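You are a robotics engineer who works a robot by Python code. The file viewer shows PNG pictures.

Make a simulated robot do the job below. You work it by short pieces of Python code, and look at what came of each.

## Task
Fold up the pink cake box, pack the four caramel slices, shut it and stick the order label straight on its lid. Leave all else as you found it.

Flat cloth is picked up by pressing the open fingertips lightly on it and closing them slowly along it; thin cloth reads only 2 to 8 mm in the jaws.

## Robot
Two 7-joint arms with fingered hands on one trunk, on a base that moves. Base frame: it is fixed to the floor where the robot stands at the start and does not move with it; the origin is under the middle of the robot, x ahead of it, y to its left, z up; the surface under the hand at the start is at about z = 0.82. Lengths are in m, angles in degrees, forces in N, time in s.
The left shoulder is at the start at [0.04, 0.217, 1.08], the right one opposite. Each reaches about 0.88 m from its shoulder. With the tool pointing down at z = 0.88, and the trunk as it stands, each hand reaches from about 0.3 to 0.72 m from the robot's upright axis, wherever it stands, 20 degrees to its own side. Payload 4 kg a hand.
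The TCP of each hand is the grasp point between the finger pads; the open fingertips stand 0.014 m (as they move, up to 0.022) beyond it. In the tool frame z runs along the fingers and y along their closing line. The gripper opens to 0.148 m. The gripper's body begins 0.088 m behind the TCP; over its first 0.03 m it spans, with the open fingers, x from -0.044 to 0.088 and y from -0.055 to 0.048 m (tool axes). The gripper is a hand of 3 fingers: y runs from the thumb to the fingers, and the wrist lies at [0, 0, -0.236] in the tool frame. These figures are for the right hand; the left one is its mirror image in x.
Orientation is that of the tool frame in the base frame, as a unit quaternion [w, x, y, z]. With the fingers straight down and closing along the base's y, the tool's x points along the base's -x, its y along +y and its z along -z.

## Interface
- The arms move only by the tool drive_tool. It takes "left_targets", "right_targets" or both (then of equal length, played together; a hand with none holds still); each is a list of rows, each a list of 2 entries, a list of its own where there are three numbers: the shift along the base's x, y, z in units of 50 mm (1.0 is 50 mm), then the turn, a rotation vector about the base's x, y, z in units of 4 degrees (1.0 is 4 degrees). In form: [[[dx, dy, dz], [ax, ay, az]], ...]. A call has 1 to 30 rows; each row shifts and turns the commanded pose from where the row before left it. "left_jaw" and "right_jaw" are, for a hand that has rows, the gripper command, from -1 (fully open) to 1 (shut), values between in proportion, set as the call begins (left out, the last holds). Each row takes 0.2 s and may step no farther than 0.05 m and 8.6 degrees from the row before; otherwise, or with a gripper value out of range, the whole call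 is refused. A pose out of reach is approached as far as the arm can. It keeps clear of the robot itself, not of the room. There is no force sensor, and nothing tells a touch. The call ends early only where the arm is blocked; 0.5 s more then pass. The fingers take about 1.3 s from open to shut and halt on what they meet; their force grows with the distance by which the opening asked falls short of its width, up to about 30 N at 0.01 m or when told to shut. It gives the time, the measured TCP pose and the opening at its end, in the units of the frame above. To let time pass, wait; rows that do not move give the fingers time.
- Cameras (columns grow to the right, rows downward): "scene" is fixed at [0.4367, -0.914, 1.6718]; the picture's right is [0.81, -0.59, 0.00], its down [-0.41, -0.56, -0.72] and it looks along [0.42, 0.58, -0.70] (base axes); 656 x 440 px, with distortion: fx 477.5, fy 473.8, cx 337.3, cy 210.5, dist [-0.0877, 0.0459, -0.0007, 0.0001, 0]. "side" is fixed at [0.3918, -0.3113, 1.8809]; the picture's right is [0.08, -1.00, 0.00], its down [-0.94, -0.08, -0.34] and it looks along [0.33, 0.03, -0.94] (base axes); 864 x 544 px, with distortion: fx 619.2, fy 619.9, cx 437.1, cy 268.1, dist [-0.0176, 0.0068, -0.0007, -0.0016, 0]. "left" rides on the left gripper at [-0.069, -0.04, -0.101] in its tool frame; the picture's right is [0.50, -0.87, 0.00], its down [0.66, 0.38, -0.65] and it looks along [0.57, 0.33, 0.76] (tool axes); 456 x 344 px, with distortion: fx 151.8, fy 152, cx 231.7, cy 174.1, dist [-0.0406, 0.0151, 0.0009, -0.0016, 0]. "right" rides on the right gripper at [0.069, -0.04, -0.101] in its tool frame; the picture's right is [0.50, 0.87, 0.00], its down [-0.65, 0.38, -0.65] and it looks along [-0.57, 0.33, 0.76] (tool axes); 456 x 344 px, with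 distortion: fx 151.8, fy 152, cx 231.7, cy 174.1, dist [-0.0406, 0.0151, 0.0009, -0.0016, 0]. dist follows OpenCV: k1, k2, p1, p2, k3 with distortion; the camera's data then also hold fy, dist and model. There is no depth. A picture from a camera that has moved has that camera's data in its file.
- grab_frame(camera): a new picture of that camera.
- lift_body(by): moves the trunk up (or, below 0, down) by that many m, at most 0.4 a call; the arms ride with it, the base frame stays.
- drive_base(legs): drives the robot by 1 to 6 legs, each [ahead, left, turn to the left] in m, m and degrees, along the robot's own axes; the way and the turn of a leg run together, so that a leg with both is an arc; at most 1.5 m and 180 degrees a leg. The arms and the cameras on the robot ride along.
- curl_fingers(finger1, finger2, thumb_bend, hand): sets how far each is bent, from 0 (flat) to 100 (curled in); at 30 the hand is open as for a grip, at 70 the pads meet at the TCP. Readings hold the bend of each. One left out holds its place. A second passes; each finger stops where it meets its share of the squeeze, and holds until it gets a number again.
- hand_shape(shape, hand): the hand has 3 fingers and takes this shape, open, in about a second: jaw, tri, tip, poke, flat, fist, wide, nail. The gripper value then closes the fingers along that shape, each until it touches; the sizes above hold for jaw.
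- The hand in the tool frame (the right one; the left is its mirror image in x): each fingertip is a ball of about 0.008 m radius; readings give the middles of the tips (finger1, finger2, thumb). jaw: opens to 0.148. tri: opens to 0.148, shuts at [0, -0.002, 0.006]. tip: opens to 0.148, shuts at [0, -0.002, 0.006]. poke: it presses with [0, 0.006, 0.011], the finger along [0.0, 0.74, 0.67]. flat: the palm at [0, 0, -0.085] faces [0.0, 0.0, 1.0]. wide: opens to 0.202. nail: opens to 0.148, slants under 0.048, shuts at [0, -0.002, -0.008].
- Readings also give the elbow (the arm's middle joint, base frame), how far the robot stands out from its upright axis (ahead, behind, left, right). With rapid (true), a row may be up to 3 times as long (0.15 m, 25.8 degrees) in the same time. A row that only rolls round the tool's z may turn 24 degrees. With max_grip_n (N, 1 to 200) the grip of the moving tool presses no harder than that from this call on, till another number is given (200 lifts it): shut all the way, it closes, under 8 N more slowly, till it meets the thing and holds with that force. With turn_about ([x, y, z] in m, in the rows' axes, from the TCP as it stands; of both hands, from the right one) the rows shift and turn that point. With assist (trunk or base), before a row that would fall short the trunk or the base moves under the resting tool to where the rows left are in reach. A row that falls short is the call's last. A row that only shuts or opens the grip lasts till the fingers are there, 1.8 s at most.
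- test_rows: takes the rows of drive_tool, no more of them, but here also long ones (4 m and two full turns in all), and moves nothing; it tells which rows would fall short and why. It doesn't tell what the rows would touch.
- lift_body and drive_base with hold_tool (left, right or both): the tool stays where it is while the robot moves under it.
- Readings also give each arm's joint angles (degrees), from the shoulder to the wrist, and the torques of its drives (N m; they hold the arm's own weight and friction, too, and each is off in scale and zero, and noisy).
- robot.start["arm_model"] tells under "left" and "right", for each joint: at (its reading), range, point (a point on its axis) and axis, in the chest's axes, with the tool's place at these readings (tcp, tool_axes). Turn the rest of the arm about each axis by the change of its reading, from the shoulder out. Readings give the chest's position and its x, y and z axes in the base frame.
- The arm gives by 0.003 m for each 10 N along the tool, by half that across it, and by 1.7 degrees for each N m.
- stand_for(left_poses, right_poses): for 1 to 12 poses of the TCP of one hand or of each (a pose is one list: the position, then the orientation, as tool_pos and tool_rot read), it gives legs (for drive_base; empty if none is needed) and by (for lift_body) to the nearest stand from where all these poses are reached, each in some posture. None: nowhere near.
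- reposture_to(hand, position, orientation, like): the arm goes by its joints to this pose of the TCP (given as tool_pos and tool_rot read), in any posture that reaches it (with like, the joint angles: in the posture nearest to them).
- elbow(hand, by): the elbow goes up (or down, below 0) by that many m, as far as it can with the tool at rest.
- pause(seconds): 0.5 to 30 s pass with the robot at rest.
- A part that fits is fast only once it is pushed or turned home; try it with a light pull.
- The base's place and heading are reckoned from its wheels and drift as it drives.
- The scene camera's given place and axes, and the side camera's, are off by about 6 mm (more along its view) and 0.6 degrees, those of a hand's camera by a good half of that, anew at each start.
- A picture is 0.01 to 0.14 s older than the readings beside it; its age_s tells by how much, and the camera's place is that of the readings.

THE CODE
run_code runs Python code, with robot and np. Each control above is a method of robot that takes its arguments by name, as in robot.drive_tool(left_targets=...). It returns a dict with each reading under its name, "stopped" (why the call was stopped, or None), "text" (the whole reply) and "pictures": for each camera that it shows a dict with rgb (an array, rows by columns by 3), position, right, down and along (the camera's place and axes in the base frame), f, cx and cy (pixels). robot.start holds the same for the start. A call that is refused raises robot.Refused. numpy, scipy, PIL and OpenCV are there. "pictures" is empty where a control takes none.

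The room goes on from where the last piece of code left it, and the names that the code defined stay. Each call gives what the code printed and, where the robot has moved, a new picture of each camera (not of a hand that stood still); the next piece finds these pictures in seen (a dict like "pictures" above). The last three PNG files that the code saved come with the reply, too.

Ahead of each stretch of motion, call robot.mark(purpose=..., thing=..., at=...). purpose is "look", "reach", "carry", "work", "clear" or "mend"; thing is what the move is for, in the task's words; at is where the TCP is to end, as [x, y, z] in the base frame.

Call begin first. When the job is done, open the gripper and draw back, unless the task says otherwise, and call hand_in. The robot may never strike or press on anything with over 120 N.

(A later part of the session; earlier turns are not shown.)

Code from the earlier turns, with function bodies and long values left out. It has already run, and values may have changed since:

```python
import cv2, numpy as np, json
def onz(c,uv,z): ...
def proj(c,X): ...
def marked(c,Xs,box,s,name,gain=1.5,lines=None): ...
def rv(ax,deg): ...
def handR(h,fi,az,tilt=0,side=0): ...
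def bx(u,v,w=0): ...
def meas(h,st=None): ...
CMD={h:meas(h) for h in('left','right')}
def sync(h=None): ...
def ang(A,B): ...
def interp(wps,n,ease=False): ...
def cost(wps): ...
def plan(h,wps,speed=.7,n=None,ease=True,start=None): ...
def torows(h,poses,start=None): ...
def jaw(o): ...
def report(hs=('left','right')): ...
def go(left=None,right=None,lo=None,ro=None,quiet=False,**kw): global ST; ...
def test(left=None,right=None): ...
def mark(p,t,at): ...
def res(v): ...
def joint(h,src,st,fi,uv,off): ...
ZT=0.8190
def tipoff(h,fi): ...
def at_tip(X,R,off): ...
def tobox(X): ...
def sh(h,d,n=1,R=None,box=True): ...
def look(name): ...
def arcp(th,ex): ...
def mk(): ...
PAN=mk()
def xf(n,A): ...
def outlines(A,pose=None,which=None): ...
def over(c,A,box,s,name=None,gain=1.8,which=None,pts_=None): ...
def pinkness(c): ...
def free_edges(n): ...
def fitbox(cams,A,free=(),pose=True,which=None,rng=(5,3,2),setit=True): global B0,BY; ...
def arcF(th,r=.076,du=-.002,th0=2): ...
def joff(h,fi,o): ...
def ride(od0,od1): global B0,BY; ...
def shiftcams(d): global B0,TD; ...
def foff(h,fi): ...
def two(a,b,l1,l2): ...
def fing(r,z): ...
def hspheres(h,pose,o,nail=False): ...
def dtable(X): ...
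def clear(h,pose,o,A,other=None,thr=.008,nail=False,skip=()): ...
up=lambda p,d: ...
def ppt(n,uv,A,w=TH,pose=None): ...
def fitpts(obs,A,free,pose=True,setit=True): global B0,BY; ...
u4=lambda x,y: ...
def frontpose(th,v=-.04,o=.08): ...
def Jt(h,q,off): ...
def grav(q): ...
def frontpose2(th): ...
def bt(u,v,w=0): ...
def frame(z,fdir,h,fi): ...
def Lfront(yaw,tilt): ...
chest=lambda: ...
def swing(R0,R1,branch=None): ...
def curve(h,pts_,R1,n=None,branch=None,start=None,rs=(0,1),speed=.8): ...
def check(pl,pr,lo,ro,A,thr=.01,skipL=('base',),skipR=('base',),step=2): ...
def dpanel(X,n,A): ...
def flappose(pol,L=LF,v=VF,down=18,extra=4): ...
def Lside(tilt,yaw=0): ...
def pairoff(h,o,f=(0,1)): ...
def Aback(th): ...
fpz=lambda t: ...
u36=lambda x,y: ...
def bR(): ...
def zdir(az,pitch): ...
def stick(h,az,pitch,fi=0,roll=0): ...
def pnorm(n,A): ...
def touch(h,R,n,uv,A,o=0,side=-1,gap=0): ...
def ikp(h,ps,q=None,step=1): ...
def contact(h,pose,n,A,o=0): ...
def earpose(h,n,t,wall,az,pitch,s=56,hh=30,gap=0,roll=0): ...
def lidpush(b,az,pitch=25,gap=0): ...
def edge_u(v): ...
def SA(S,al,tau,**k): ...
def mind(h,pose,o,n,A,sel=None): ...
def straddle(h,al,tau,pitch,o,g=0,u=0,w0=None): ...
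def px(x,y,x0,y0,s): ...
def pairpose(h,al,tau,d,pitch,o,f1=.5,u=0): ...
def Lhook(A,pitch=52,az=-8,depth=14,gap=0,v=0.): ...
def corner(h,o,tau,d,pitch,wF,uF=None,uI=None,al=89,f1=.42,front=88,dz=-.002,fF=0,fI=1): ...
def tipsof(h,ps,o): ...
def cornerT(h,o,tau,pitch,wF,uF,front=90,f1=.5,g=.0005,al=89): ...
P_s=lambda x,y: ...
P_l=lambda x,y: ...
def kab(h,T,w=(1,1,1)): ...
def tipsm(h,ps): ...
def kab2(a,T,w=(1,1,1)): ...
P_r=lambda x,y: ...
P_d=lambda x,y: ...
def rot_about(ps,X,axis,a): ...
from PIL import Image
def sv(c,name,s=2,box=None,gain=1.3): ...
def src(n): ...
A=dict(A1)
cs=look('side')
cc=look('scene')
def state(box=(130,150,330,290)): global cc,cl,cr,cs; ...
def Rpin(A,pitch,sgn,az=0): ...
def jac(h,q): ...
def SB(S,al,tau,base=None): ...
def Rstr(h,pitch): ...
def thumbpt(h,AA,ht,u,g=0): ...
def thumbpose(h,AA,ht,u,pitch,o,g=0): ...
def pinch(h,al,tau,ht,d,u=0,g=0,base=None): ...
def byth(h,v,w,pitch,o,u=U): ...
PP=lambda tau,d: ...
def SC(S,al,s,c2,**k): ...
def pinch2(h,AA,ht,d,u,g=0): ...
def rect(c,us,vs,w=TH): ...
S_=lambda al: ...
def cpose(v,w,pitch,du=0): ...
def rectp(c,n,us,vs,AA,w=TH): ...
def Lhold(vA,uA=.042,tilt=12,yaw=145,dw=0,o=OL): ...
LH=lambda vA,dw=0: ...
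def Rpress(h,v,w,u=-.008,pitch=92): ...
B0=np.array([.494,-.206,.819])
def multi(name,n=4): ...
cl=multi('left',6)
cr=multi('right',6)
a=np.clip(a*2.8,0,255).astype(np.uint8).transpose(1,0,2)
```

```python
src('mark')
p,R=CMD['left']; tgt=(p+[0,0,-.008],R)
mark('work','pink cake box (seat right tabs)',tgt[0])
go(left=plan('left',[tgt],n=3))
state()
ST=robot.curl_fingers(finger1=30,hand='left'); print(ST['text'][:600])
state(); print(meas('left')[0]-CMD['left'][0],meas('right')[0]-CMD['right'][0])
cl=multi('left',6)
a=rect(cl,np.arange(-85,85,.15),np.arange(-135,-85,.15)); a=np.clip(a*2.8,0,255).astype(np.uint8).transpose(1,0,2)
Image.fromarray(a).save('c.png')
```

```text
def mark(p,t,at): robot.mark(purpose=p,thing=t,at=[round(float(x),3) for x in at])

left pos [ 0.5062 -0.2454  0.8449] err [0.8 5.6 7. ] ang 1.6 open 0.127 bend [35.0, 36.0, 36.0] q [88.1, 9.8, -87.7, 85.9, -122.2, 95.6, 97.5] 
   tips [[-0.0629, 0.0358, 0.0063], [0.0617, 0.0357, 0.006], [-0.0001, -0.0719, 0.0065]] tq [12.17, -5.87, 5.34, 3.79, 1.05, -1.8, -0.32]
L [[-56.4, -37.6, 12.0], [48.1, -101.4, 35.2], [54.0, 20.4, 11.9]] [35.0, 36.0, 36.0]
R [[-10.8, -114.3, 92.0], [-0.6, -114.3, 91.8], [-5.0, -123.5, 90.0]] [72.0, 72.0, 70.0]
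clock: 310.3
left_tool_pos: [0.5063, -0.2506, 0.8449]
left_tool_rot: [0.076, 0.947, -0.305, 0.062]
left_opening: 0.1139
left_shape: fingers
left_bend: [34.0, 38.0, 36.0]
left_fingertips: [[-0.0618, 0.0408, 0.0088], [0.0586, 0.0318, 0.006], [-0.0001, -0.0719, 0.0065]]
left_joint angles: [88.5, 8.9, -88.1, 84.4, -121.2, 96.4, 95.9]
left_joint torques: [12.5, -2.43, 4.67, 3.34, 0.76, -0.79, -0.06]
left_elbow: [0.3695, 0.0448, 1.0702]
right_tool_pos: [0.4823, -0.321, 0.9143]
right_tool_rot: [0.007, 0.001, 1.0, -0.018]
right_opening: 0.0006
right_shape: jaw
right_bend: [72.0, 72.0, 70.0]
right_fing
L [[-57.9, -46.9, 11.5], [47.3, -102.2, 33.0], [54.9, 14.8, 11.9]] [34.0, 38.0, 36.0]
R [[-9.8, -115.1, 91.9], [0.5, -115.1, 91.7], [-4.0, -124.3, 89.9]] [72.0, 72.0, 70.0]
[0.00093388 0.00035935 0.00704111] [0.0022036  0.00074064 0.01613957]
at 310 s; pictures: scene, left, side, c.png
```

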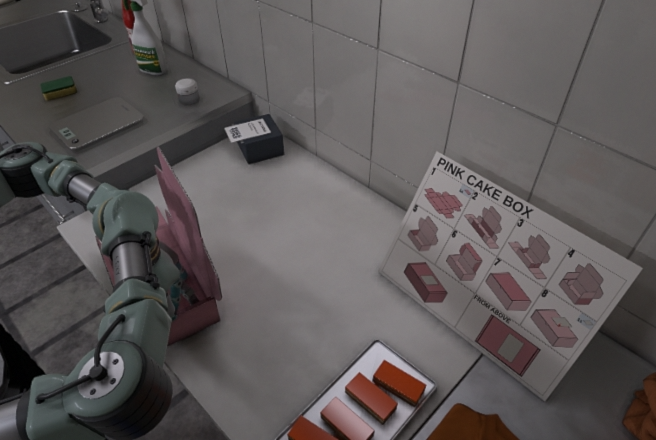

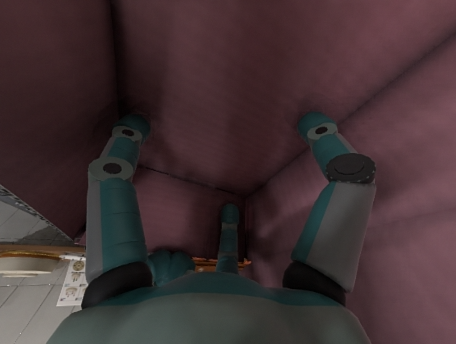

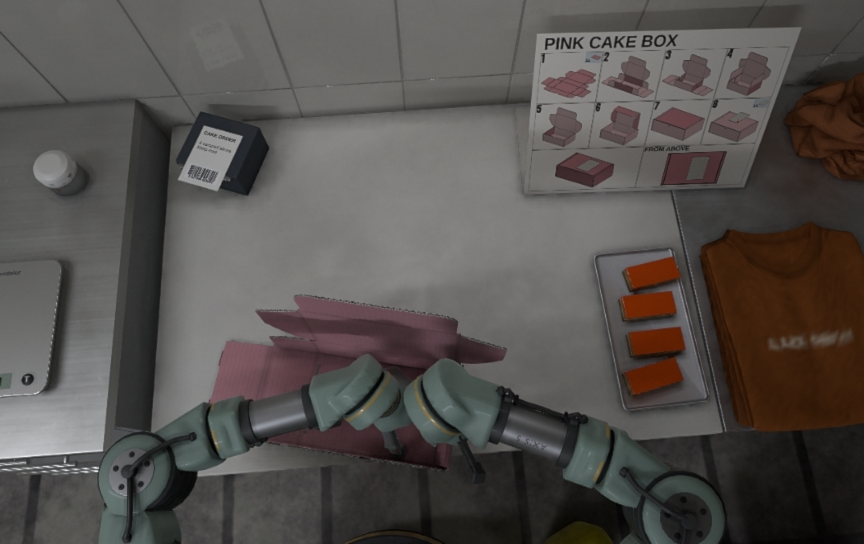

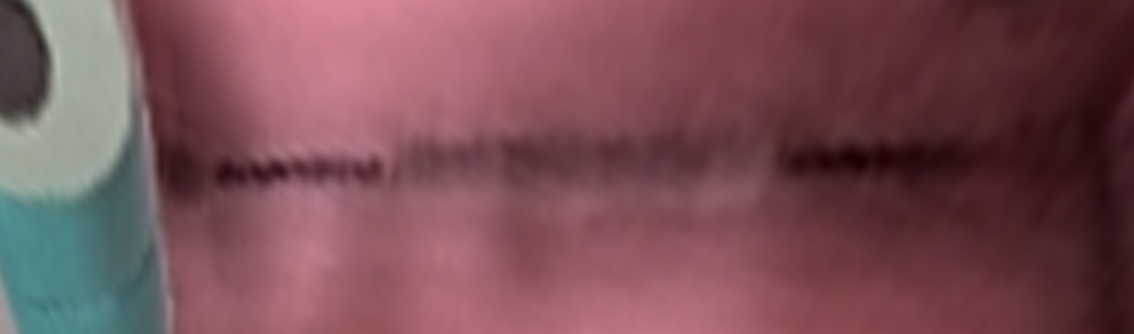

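```python
fitbox([cs,cc],A,free=('lid','tuck','back','front'),rng=(4,2))
state()
ST=robot.curl_fingers(finger2=30,hand='left')
state(); fitbox([cs,cc],A,free=('lid','tuck','back','front'),rng=(4,2)); state()
print(meas('left')[0]-CMD['left'][0],meas('right')[0]-CMD['right'][0],ST['left_joint torques'])
cl=multi('left',6)
a=rect(cl,np.arange(-85,85,.15),np.arange(-135,-85,.15)); a=np.clip(a*2.8,0,255).astype(np.uint8).transpose(1,0,2)
Image.fromarray(a).save('c.png')
```

```text
fit 565 rms 0.70 [ 0.4949 -0.2068 -3.7718 -2.0098  1.1203 88.4953 89.5612] ('lid', 'tuck', 'back', 'front')
L [[-58.8, -46.9, 11.5], [47.1, -100.8, 33.0], [53.1, 16.3, 11.9]] [34.0, 38.0, 36.0]
R [[-9.7, -114.5, 91.9], [0.5, -114.3, 91.7], [-3.8, -123.6, 89.9]] [72.0, 72.0, 70.0]
L [[-70.1, -40.6, 13.0], [47.8, -98.0, 27.7], [52.4, 18.1, 13.3]] [29.0, 38.0, 35.0]
R [[-8.9, -115.1, 92.1], [0.5, -114.4, 91.7], [-3.8, -123.7, 89.9]] [72.0, 72.0, 70.0]
fit 605 rms 0.74 [ 0.4954 -0.2067 -3.7805 -2.4724  1.207  88.8438 88.7923] ('lid', 'tuck', 'back', 'front')
L [[-70.6, -40.8, 13.0], [47.4, -98.2, 27.7], [51.9, 17.9, 13.3]] [29.0, 38.0, 35.0]
R [[-9.3, -115.2, 92.1], [0.0, -114.6, 91.7], [-4.2, -123.8, 89.9]] [72.0, 72.0, 70.0]
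[-0.00016612  0.00185935  0.00614111] [0.0022036  0.00064064 0.01613957] [14.53, -1.67, 5.93, 2.23, 0.46, -1.39, -0.01]
at 312 s; pictures: scene, left, side, c.png
```

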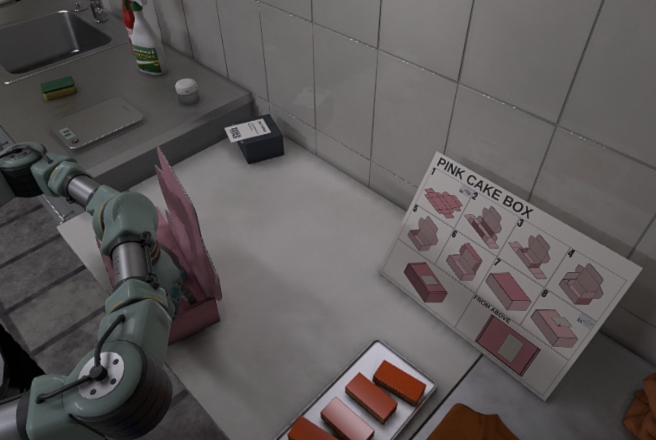

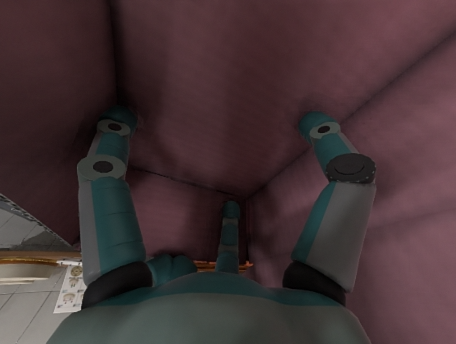

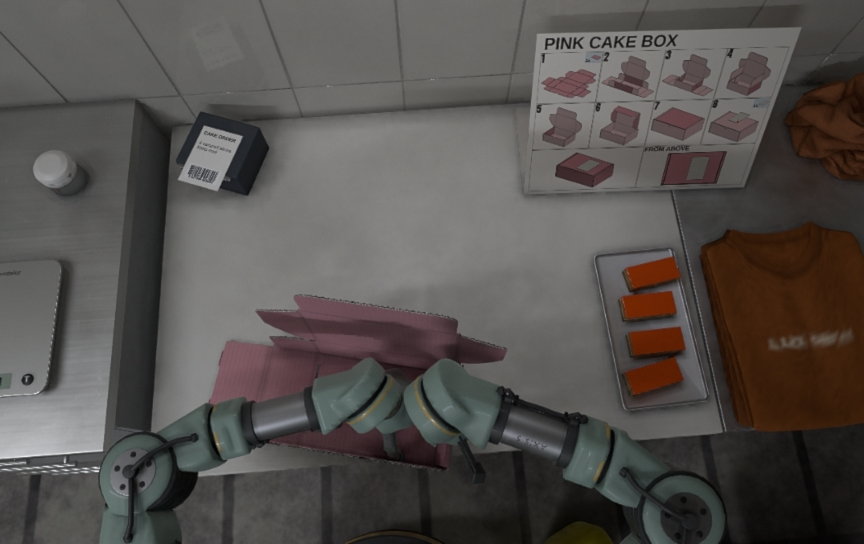

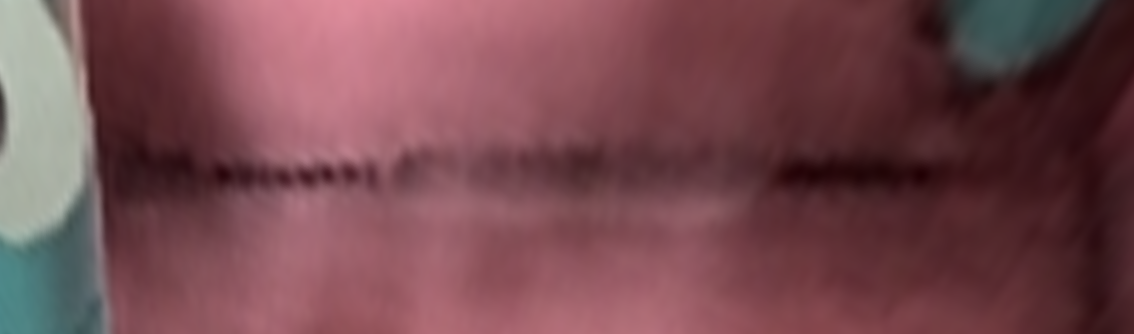

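```python
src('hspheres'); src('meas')
print(ST['text'])
X,r,lab=hspheres('left',meas('left'),.125)
for x,rr,l in zip(tobox(X)*1000,r*1000,lab):
    if x[1]<-70: print(l,x.round(0),rr)
marked(cl,None,(170,170,290,290),8,'a.png',2.3)
```

```text
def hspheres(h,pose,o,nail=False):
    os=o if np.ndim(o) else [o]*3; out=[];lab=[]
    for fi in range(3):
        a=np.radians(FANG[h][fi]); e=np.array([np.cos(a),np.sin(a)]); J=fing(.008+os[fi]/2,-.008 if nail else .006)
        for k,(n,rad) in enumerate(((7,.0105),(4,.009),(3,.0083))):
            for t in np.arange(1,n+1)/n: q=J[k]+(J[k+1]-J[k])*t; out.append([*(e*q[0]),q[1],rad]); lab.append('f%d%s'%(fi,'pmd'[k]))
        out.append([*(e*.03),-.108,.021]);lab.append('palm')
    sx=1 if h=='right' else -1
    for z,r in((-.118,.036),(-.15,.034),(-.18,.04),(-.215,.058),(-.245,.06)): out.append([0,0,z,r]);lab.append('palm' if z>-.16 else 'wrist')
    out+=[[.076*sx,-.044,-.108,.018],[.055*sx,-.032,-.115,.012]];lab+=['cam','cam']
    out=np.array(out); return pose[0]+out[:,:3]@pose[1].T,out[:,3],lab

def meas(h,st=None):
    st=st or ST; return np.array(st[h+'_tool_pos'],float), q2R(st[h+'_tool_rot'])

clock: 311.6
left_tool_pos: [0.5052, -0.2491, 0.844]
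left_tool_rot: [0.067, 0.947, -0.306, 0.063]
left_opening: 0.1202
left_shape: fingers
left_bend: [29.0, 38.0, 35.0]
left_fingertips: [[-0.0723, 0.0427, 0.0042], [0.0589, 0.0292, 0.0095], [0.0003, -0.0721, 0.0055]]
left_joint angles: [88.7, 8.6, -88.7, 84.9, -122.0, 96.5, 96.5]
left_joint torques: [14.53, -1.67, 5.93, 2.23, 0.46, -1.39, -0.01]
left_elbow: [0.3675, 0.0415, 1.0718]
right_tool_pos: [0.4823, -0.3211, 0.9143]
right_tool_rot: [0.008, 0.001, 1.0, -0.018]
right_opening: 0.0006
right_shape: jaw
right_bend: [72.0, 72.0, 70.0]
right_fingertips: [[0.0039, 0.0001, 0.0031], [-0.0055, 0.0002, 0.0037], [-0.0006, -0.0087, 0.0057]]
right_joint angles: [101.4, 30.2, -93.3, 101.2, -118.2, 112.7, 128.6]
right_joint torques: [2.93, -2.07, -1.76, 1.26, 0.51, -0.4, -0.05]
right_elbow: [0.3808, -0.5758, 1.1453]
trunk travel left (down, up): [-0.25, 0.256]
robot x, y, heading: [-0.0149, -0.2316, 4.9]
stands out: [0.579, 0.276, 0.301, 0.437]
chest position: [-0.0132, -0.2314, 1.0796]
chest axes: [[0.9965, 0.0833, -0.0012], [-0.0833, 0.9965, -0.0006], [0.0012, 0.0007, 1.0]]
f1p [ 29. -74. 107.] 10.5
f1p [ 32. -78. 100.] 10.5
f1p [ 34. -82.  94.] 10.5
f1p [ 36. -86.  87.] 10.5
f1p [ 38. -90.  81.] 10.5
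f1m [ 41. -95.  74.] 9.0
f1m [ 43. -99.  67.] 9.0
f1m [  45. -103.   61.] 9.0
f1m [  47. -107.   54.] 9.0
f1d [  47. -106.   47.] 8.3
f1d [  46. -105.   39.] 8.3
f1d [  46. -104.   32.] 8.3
at 312 s; pictures: a.png
```

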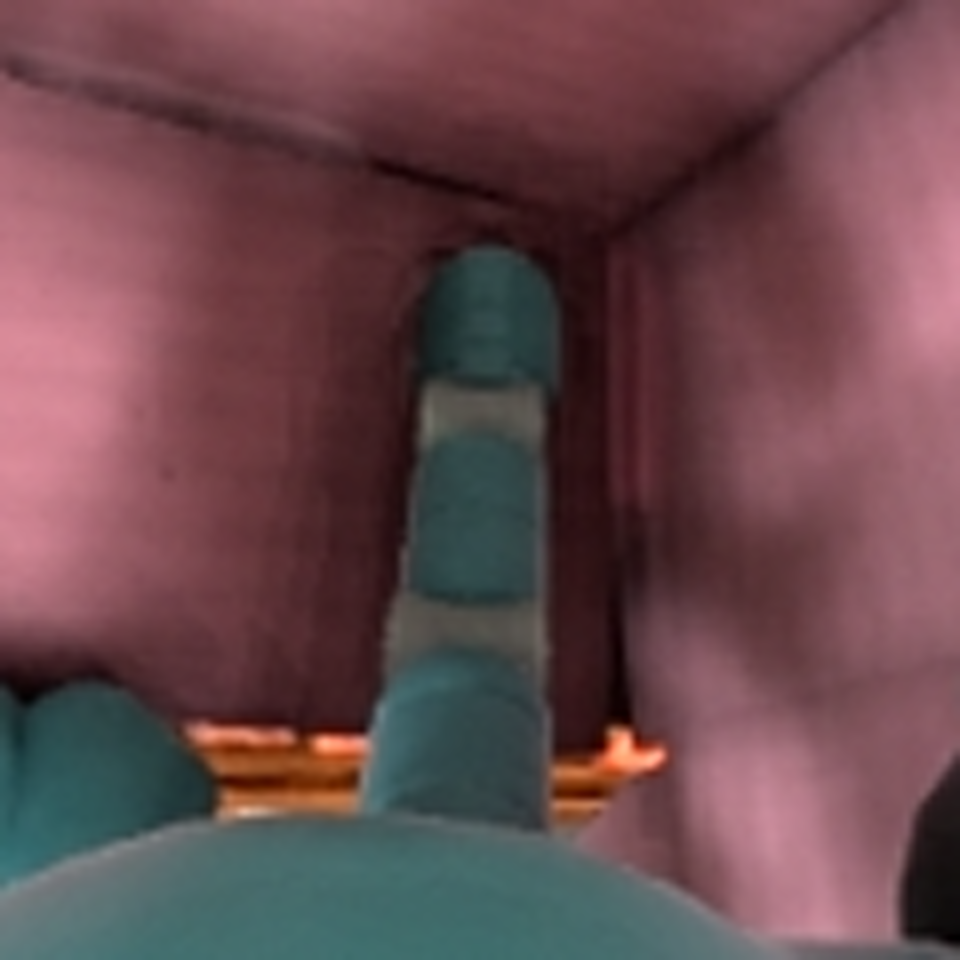

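```python
print(np.round(fing(.008,.006),3)); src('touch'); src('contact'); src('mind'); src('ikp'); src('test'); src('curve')
A.update(sideR=89,stripR=72,inR=104)
Rcur=meas('left')[1]
for az,pitch,fi,roll in [(-90,55,2,0),(-90,50,2,0),(-90,50,2,-20),(-90,50,2,20),(-85,48,2,35),(-85,48,2,-35),(-85,45,2,-55),(-85,45,2,55)]:
    R=stick('left',az,pitch,fi,roll)
    p=bx(-.005,-.103,.018)-R@np.array([0,0,.006])
    ang=np.degrees(np.arccos((np.trace(Rcur.T@R)-1)/2))
    print(az,pitch,roll,'ang %.0f'%ang,clear('left',(p,R),0,A,(meas('right'),0),thr=.012))
    ikp('left',[(p,R)])
```

```text
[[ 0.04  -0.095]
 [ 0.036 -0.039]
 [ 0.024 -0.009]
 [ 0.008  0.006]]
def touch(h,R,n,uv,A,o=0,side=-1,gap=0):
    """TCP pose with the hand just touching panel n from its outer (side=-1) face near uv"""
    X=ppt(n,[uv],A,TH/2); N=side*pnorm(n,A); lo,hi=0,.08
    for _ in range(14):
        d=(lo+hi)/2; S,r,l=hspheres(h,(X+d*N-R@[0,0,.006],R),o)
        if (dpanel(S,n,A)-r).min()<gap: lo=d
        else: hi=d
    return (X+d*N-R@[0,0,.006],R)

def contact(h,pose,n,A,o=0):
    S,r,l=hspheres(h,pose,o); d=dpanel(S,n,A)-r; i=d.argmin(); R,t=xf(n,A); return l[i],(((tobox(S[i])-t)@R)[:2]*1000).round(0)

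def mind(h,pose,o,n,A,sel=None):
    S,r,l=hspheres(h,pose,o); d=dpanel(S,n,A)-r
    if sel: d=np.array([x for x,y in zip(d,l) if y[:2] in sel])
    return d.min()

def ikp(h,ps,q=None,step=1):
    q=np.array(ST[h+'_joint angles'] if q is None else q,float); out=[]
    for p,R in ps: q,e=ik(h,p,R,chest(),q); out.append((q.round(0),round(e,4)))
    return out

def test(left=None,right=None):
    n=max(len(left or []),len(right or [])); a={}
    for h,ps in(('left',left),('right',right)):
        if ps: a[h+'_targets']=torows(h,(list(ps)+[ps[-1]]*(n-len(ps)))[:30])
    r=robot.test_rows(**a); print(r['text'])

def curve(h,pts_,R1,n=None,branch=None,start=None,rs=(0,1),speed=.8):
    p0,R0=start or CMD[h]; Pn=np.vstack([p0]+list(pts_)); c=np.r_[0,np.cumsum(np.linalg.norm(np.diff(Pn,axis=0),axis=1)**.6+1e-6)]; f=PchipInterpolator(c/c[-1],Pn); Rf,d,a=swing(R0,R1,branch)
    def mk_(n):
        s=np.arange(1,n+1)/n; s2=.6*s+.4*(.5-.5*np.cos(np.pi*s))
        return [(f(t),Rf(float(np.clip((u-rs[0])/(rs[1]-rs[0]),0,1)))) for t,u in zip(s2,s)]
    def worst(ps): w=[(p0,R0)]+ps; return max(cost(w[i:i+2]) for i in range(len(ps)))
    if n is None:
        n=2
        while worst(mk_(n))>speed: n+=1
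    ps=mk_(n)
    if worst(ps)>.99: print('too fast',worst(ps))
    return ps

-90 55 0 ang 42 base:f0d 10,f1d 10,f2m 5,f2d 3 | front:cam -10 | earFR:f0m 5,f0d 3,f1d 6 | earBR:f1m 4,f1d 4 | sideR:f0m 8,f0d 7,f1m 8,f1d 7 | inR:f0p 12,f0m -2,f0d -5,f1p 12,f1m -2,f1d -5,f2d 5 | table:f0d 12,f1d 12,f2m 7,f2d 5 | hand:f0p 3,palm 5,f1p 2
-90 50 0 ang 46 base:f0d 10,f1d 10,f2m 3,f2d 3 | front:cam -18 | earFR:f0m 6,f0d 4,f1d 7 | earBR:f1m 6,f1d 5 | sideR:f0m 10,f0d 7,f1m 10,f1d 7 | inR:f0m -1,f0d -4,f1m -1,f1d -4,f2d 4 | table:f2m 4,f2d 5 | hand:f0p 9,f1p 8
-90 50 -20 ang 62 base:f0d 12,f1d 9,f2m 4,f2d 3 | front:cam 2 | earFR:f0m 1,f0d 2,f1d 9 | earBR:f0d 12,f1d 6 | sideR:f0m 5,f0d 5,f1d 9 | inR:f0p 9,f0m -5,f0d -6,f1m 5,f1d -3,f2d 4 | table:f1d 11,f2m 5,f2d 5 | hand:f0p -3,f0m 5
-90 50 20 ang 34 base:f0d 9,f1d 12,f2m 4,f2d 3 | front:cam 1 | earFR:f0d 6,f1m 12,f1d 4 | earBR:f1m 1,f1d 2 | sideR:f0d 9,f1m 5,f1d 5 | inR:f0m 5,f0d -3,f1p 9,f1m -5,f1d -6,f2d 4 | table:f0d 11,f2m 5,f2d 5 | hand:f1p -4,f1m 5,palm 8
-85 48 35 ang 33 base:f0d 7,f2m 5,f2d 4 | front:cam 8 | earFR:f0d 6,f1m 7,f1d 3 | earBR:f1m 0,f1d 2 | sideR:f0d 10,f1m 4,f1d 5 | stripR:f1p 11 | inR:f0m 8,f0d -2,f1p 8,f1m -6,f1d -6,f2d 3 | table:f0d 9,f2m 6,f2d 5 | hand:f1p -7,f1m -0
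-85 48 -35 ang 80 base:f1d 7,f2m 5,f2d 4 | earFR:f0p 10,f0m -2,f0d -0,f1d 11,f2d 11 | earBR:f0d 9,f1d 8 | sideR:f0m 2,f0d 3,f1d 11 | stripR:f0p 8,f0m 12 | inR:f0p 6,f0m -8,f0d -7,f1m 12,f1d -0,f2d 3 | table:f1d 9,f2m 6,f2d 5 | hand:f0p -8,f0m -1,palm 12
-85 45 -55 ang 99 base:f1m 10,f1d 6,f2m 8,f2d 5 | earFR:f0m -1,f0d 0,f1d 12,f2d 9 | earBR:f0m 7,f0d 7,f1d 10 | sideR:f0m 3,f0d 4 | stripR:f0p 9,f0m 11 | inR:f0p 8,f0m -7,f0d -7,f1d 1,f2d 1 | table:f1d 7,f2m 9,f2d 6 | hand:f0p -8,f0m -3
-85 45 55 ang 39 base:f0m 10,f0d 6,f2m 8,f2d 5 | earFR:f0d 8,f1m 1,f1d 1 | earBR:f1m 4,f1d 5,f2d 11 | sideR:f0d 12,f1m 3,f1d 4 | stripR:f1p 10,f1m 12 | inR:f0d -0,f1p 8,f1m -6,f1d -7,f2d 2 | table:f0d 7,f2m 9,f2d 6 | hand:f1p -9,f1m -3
at 312 s; pictures: none, as the robot has not moved
```

```python
for az,pitch,roll in [(-90,40,30),(-90,40,45),(-90,38,60),(-95,40,45),(-100,40,45),(-90,36,45)]:
    R=stick('left',az,pitch,2,roll)
    p=bx(-.005,-.102,.020)-R@np.array([0,0,.006])
    ang=np.degrees(np.arccos((np.trace(Rcur.T@R)-1)/2))
    print(az,pitch,roll,'ang %.0f'%ang,clear('left',(p,R),0,A,(meas('right'),0),thr=.010,skip=('earFR','earBR','sideR')),contact('left',(p,R),'inR',A),ikp('left',[(p,R)]))
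```

```text
-90 40 30 ang 41 base:f0d 10,f2m 2,f2d 4 | inR:f0d -0,f1m -1,f1d -4,f2d 4 | table:f2m 4,f2d 5 | hand:f1p 1,f1m 4 ('f1d', array([  -1., -265.])) [(array([  65.,   16.,  -66.,   87., -106.,   75.,   89.]), np.float64(0.0))]
-90 40 45 ang 42 base:f0d 8,f2m 5,f2d 6,cam 8 | inR:f0d 1,f1m -3,f1d -5,f2d 3 | table:f2m 7,f2d 7 | hand:f1p -4,f1m -1 ('f1d', array([  -3., -265.])) [(array([  66.,   17.,  -68.,   87., -104.,   73.,   75.]), np.float64(0.0))]
-90 38 60 ang 50 base:f0m 9,f0d 7,f2m 9,f2d 7,cam 1 | inR:f0d 2,f1m -2,f1d -5,f2d 2 | table:f0d 9,f2d 9,cam 3 | hand:f1p -2,f1m 0 ('f1d', array([  -5., -264.])) [(array([  66.,   18.,  -69.,   87., -100.,   70.,   59.]), np.float64(0.0))]
-95 40 45 ang 44 base:f0d 8,f2m 5,f2d 6,cam 8 | inR:f0d 1,f1m -3,f1d -5,f2d 2 | table:f2m 7,f2d 7 | hand:f1p -4,f1m -1 ('f1d', array([  -3., -264.])) [(array([  68.,   15.,  -69.,   82., -100.,   76.,   65.]), np.float64(0.0))]
-100 40 45 ang 46 base:f0d 8,f2m 5,f2d 6,cam 8 | lid:wrist -1 | flapL:wrist 3 | inR:f0d 2,f1m -4,f1d -5,f2d 2 | table:f2m 7,f2d 7 | hand:f1p -5,f1m -2 ('f1d', array([  -4., -264.])) [(array([ 69.,  14., -70.,  77., -96.,  80.,  56.]), np.float64(0.0001))]
-90 36 45 ang 46 base:f0d 8,f2m 4,f2d 5,cam -1 | inR:f0d 1,f1m -1,f1d -4,f2d 3 | table:f2m 6,f2d 7,cam 0 | hand:f1p 0,f1m 2 ('f1d', array([  -3., -264.])) [(array([  64.,   18.,  -66.,   87., -101.,   71.,   72.]), np.float64(0.0))]
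at 312 s; pictures: none, as the robot has not moved
```

```python
def Lstick(u,v,w,az=-88,pitch=40,roll=42):
    R=stick('left',az,pitch,2,roll); return (bx(u,v,w)-R@np.array([0,0,.006]),R)
T=Lstick(-.005,-.094,.021)
p0=CMD['left'][0]
pl=curve('left',[p0+[-.002,.004,.022],bx(-.003,-.055,.038),T[0]],T[1],n=12,rs=(.2,.9))
for i,ps in enumerate(pl):
    o=max(0,.125-.0228*(i+1+1.0))
    print(i,round(o,3),clear('left',ps,o,A,(meas('right'),0),thr=.004,skip=('earFR','earBR','sideR')))
test(left=pl)
```

```text
Traceback (most recent call last):
  File "code55", line 14, in worst
    def worst(ps): w=[(p0,R0)]+ps; return max(cost(w[i:i+2]) for i in range(len(ps)))
                                          ~~~^^^^^^^^^^^^^^^^^^^^^^^^^^^^^^^^^^^^^^^^
  File "code55", line 14, in <genexpr>
    def worst(ps): w=[(p0,R0)]+ps; return max(cost(w[i:i+2]) for i in range(len(ps)))
                                              ~~~~^^^^^^^^^^
  File "code9", line 18, in cost
    def cost(wps): return sum(max(np.linalg.norm(b[0]-a[0])/.05,ang(b[1],a[1])/8.6) for a,b in zip(wps,wps[1:]))
                          ~~~^^^^^^^^^^^^^^^^^^^^^^^^^^^^^^^^^^^^^^^^^^^^^^^^^^^^^^^^^^^^^^^^^^^^^^^^^^^^^^^^^^^
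  File "code9", line 18, in <genexpr>
    def cost(wps): return sum(max(np.linalg.norm(b[0]-a[0])/.05,ang(b[1],a[1])/8.6) for a,b in zip(wps,wps[1:]))
                                                                ~~~^^^^^^^^^^^
TypeError: 'numpy.float64' object is not callable
at 312 s; pictures: none, as the robot has not moved
```

```python
def ang(R1,R2): return float(np.degrees(np.arccos(np.clip((np.trace(R1@R2.T)-1)/2,-1,1))))
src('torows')
T=Lstick(-.005,-.094,.021)
p0=CMD['left'][0]
pl=curve('left',[p0+[-.002,.004,.022],bx(-.003,-.055,.038),T[0]],T[1],n=12,rs=(.2,.9))
for i,ps in enumerate(pl):
    o=max(0,.125-.0228*(i+1+1.0))
    print(i,round(o,3),clear('left',ps,o,A,(meas('right'),0),thr=.004,skip=('earFR','earBR','sideR')))
test(left=pl)
```

```text
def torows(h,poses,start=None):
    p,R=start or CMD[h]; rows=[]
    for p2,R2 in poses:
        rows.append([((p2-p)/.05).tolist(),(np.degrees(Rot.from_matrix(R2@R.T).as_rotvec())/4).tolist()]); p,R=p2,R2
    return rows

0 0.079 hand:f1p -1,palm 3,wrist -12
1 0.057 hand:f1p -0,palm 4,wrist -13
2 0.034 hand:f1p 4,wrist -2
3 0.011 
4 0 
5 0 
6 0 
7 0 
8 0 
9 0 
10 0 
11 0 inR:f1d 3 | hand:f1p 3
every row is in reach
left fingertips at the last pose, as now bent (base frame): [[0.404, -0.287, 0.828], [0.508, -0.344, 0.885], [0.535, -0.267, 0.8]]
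at 312 s; pictures: scene, side
```

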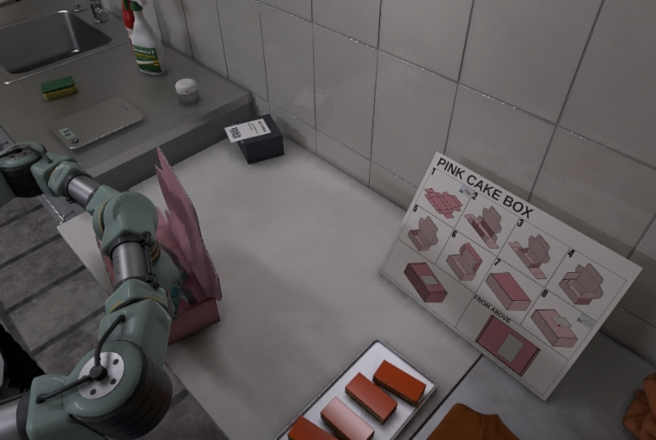

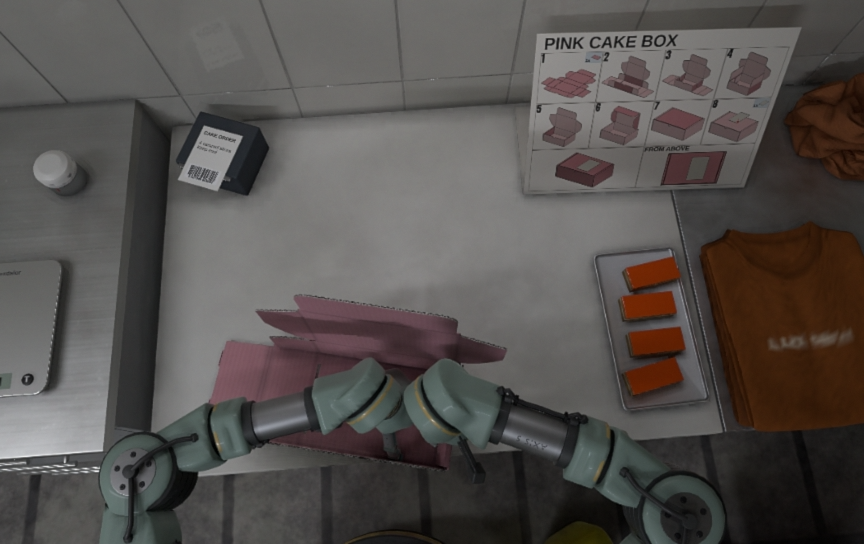

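```python
T=Lstick(-.005,-.094,.021)
p0=CMD['left'][0]
pl=curve('left',[p0+[-.002,.008,.022],bx(-.003,-.050,.040),T[0]],T[1],n=13,rs=(.15,.9))
mark('reach','pink cake box (right inner wall foot)',T[0])
go(left=pl[:4],lo=0,max_grip_n=60,quiet=True); print(ST['left_opening'],ST['left_bend'])
if ST['left_opening']<.05: go(left=pl[4:])
state(); cl=multi('left',4)
a=rect(cl,np.arange(-85,85,.15),np.arange(-135,-65,.15)); a=np.clip(a*2.8,0,255).astype(np.uint8).transpose(1,0,2)
Image.fromarray(a).save('c.png'); marked(cl,None,(60,40,400,300),3,'b.png',1.8);
```

```text
0.0939 [48.0, 50.0, 39.0]
L [[-36.0, -34.2, 27.6], [32.5, -75.6, 47.6], [54.2, 20.5, 18.0]] [48.0, 50.0, 39.0]
R [[-9.3, -115.2, 92.2], [0.1, -114.5, 91.7], [-5.0, -123.5, 90.0]] [72.0, 72.0, 70.0]
at 315 s; pictures: scene, left, side, c.png, b.png
```

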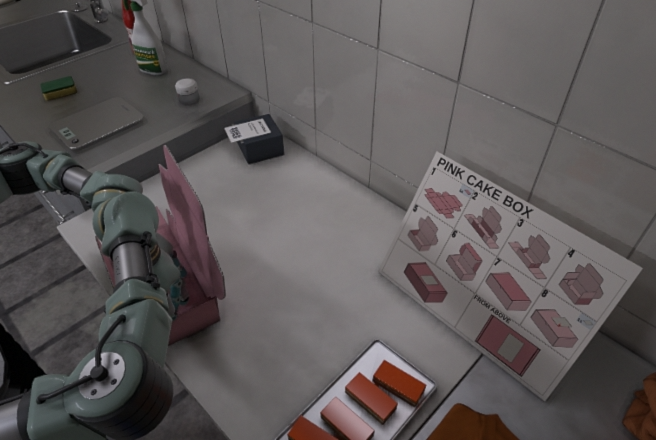

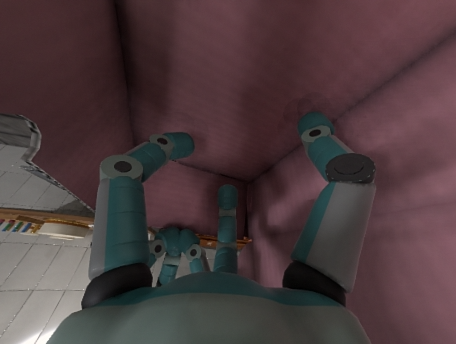

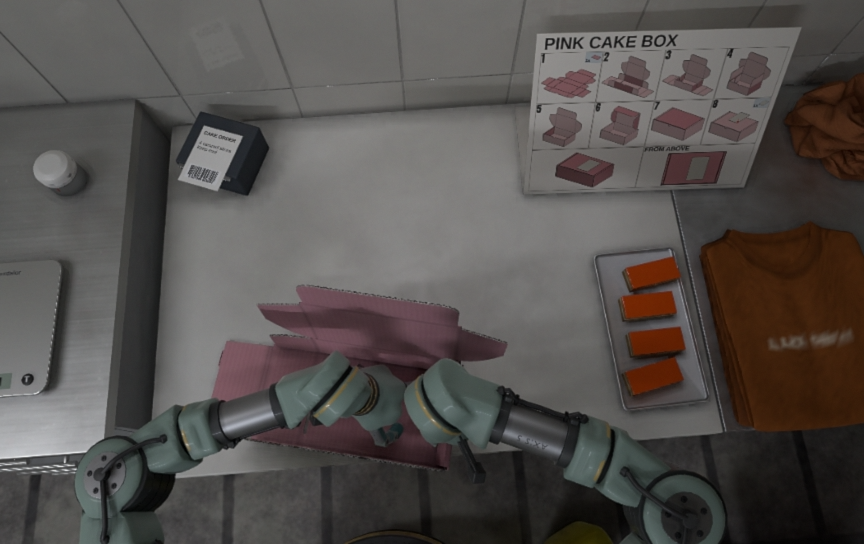

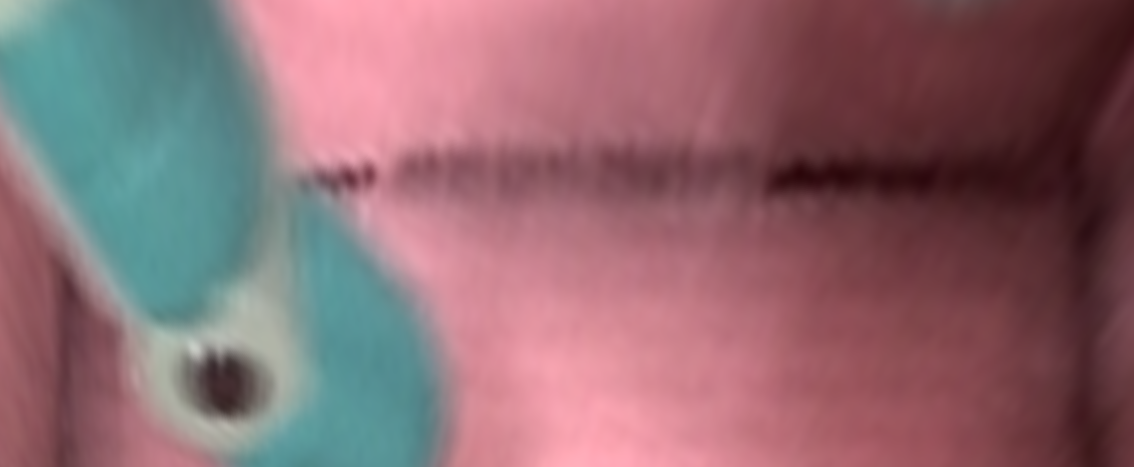

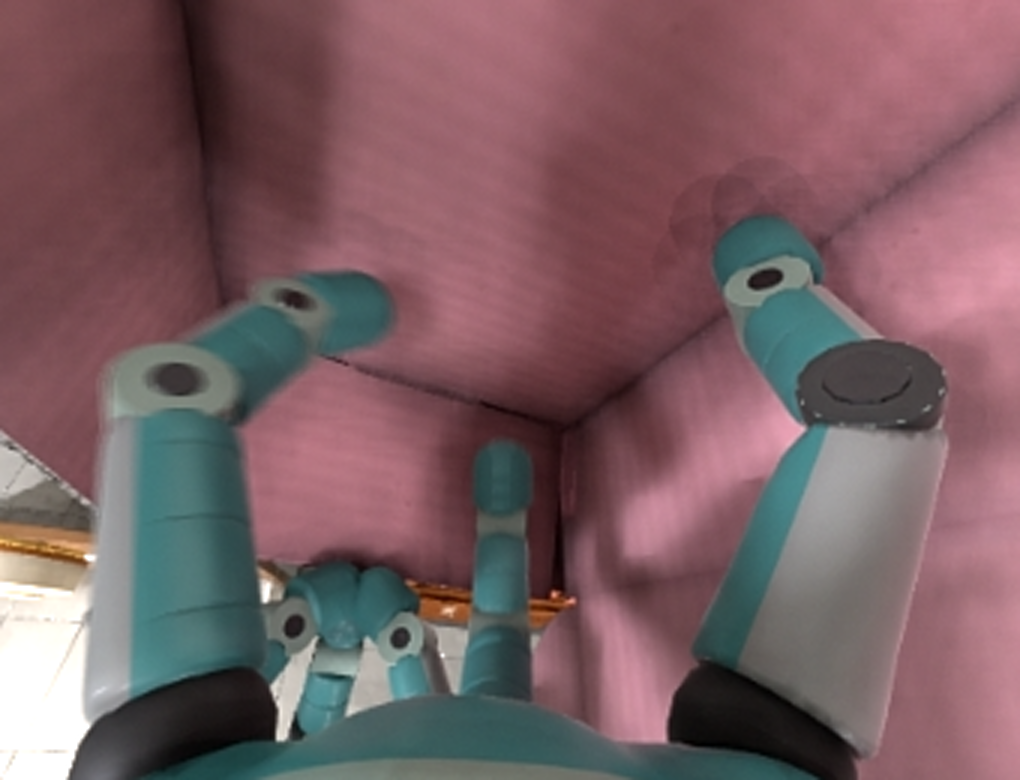

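```python
go(left=[pl[3]],lo=0,quiet=True); print(ST['left_opening'],ST['left_bend'])
state(); fitbox([cs,cc],A,free=('lid','tuck','back','front'),rng=(8,5,3,2))
if ST['left_opening']<.04:
    T=Lstick(-.005,-.094,.021)
    pl=curve('left',[bx(-.003,-.055,.038),T[0]],T[1],rs=(0,.85))
    check(pl,None,0,0,A,thr=.003,skipR=tuple(PAN))
    go(left=pl)
    state(); cl=multi('left',4); marked(cl,None,(60,40,400,300),3,'b.png',1.8)
```

```text
0.0404 [69.0, 71.0, 46.0]
L [[6.4, -36.4, 29.9], [17.3, -41.0, 33.9], [41.6, 4.3, 22.1]] [69.0, 71.0, 46.0]
R [[-9.3, -115.2, 92.2], [0.1, -114.5, 91.7], [-5.0, -123.4, 90.0]] [72.0, 72.0, 70.0]
fit 617 rms 0.72 [ 0.4952 -0.2062 -3.7351 -2.88    1.5221 86.4498 88.7681] ('lid', 'tuck', 'back', 'front')
at 318 s; pictures: scene, left, side
```

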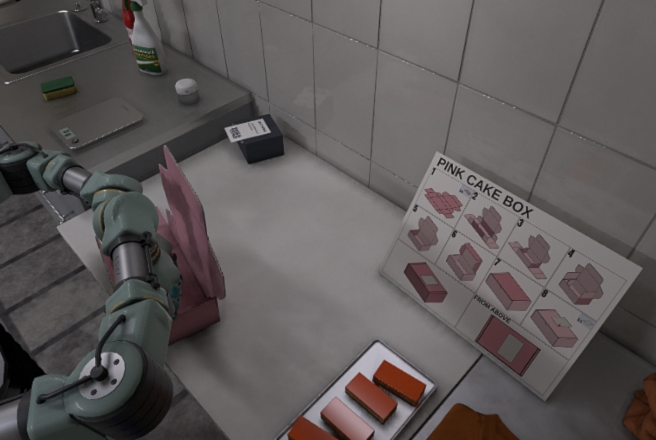

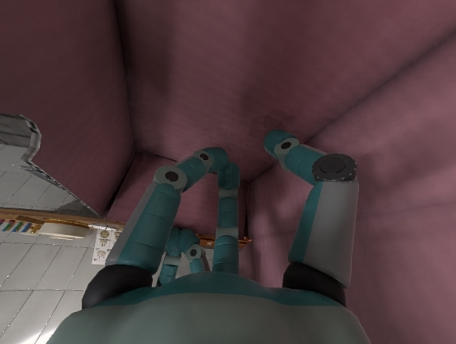

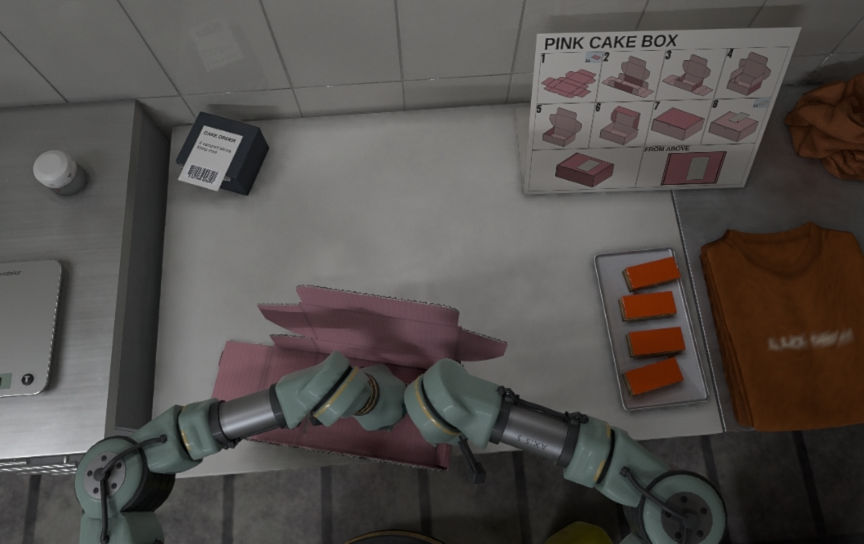

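```python
r_=robot.grab_frame(camera='left'); print(r_['text'][:700]); Image.fromarray(r_['pictures']['left']['rgb']).save('a.png')
```

```text
taken
at 320 s; pictures: a.png
```

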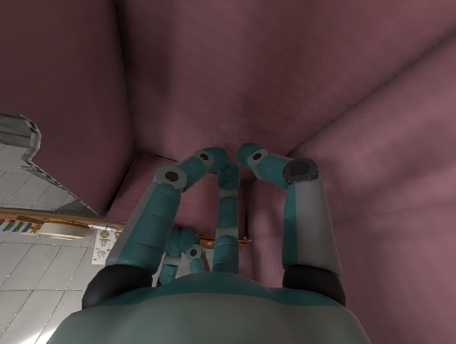

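```python
T=Lstick(-.005,-.094,.021)
pl=curve('left',[bx(-.003,-.055,.038),T[0]],T[1],rs=(0,.85))
check(pl,None,0,0,A,thr=.003,skipR=tuple(PAN))
go(left=pl)
state(); cl=multi('left',4); marked(cl,None,(60,40,400,300),3,'b.png',1.8);
```

```text
4 L[  ] R[ hand:f1m 2,f1d 3 ]
5 L[  ] R[ hand:f1m -5,f1d -3 ]
left pos [ 0.4867 -0.2959  0.8442] err [ 2.5 -0.8  0.3] ang 0.6 open 0.0 bend [71.0, 71.0, 71.0] q [65.4, 18.7, -67.0, 90.2, -105.9, 72.0, 81.9] 
   tips [[-0.0045, 0.0025, 0.0058], [0.0054, 0.0032, 0.0061], [0.0, -0.0053, 0.0052]] tq [16.55, 0.27, 5.98, 3.56, 0.52, -0.55, -0.01]
L [[-7.5, -94.0, 20.6], [-0.4, -98.5, 25.9], [1.0, -91.3, 18.8]] [71.0, 71.0, 71.0]
R [[-11.3, -115.7, 92.3], [0.3, -115.0, 91.7], [-4.9, -123.9, 90.0]] [72.0, 72.0, 70.0]
at 322 s; pictures: scene, left, side, b.png
```

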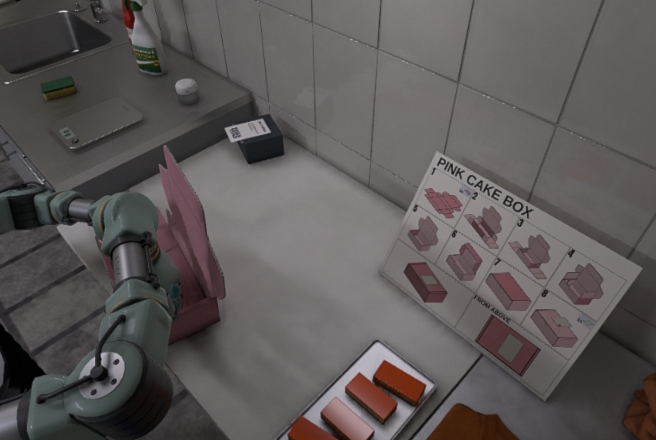

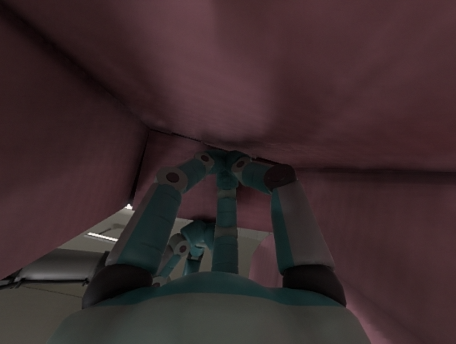

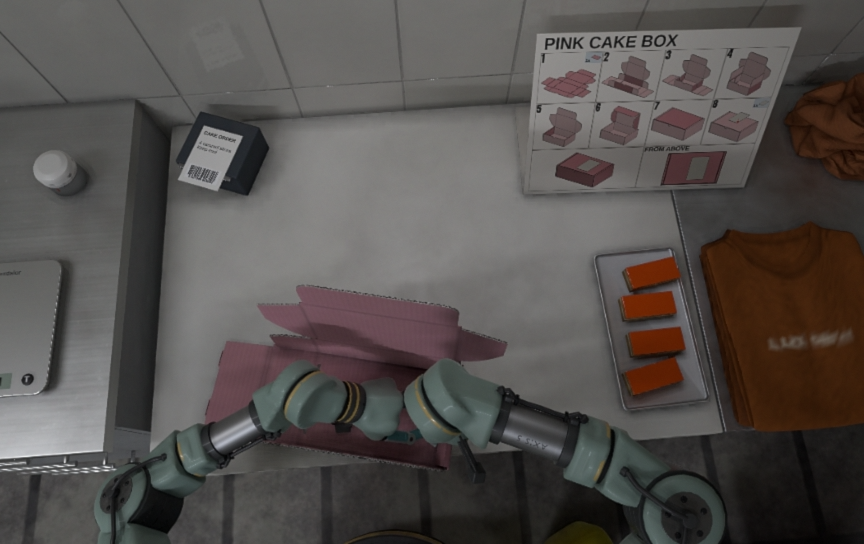

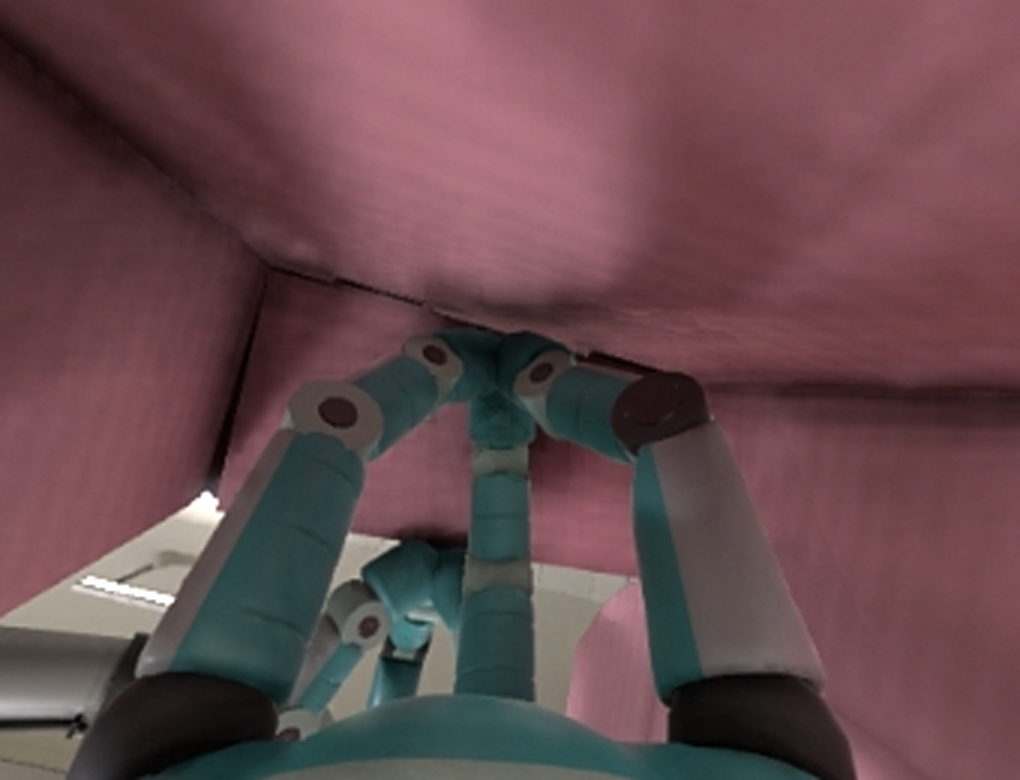

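```python
cl=multi('left',8); print('cam',tobox(cl['position'])*1000)
def wallrect(c,v,us=np.arange(-85,85,.15),ws=np.arange(20,-10,-.15),gain=3.2):
    UU,WW=np.meshgrid(us,ws); X=B0+np.c_[UU.ravel(),np.full(UU.size,v),WW.ravel()]/1000@bR().T
    p=proj(c,X).astype(np.float32); return np.clip(cv2.remap(c['rgb'].astype(np.float32),p[:,0].reshape(UU.shape),p[:,1].reshape(UU.shape),cv2.INTER_CUBIC)*gain,0,255).astype(np.uint8)
W0=wallrect(cl,-110); Image.fromarray(W0).save('a.png')
marked(cl,None,(140,115,220,160),14,'b.png',3);
```

```text
cam [-27.18617416  36.2385637   29.6835303 ]
at 322 s; pictures: a.png, b.png
```

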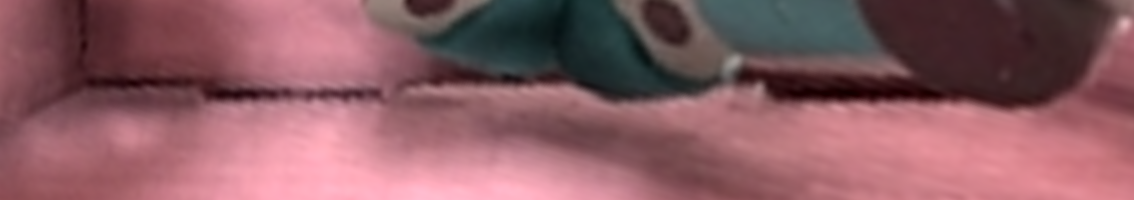

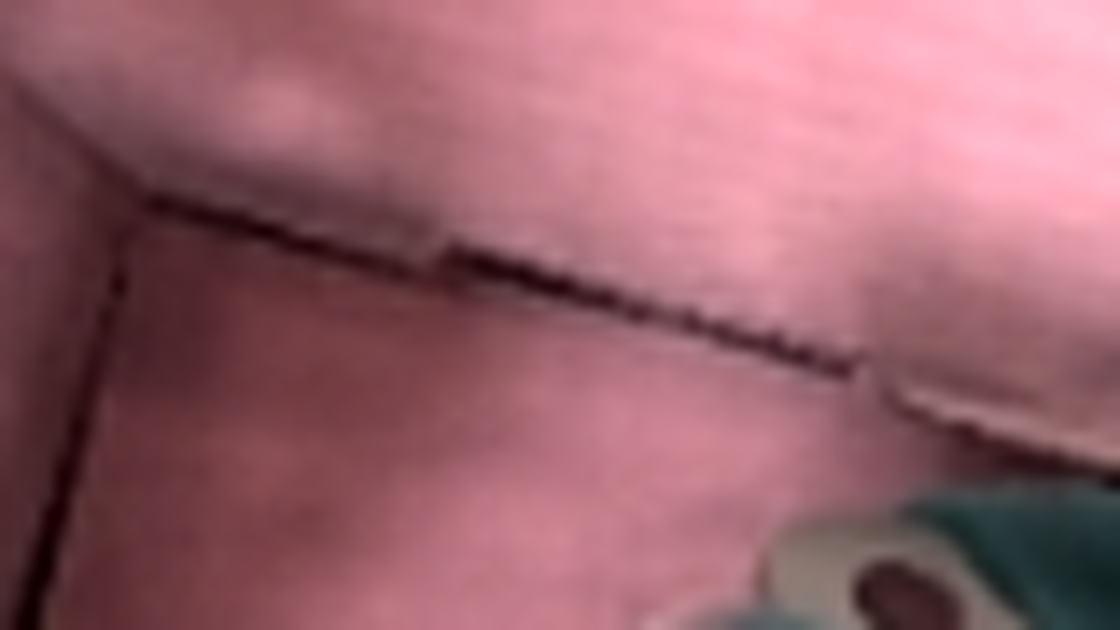

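```python
cr=multi('right',8); csm=multi('side',8)
a=rect(cr,np.arange(-85,10,.1),np.arange(100,140,.1)); a=np.clip(a*1.5,0,255).astype(np.uint8).transpose(1,0,2); Image.fromarray(a).save('a.png')
a=rect(csm,np.arange(-85,90,.16),np.arange(180,310,.16)); a=np.clip(a*1.7,0,255).astype(np.uint8).transpose(1,0,2); Image.fromarray(a).save('b.png')
import glob,os; print([(f) for f in glob.glob('*')][:60]); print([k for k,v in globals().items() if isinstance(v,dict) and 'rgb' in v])
```

```text
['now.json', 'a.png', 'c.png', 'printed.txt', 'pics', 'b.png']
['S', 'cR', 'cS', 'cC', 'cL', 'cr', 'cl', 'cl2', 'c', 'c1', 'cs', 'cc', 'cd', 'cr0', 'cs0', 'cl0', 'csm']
at 322 s; pictures: a.png, b.png
```

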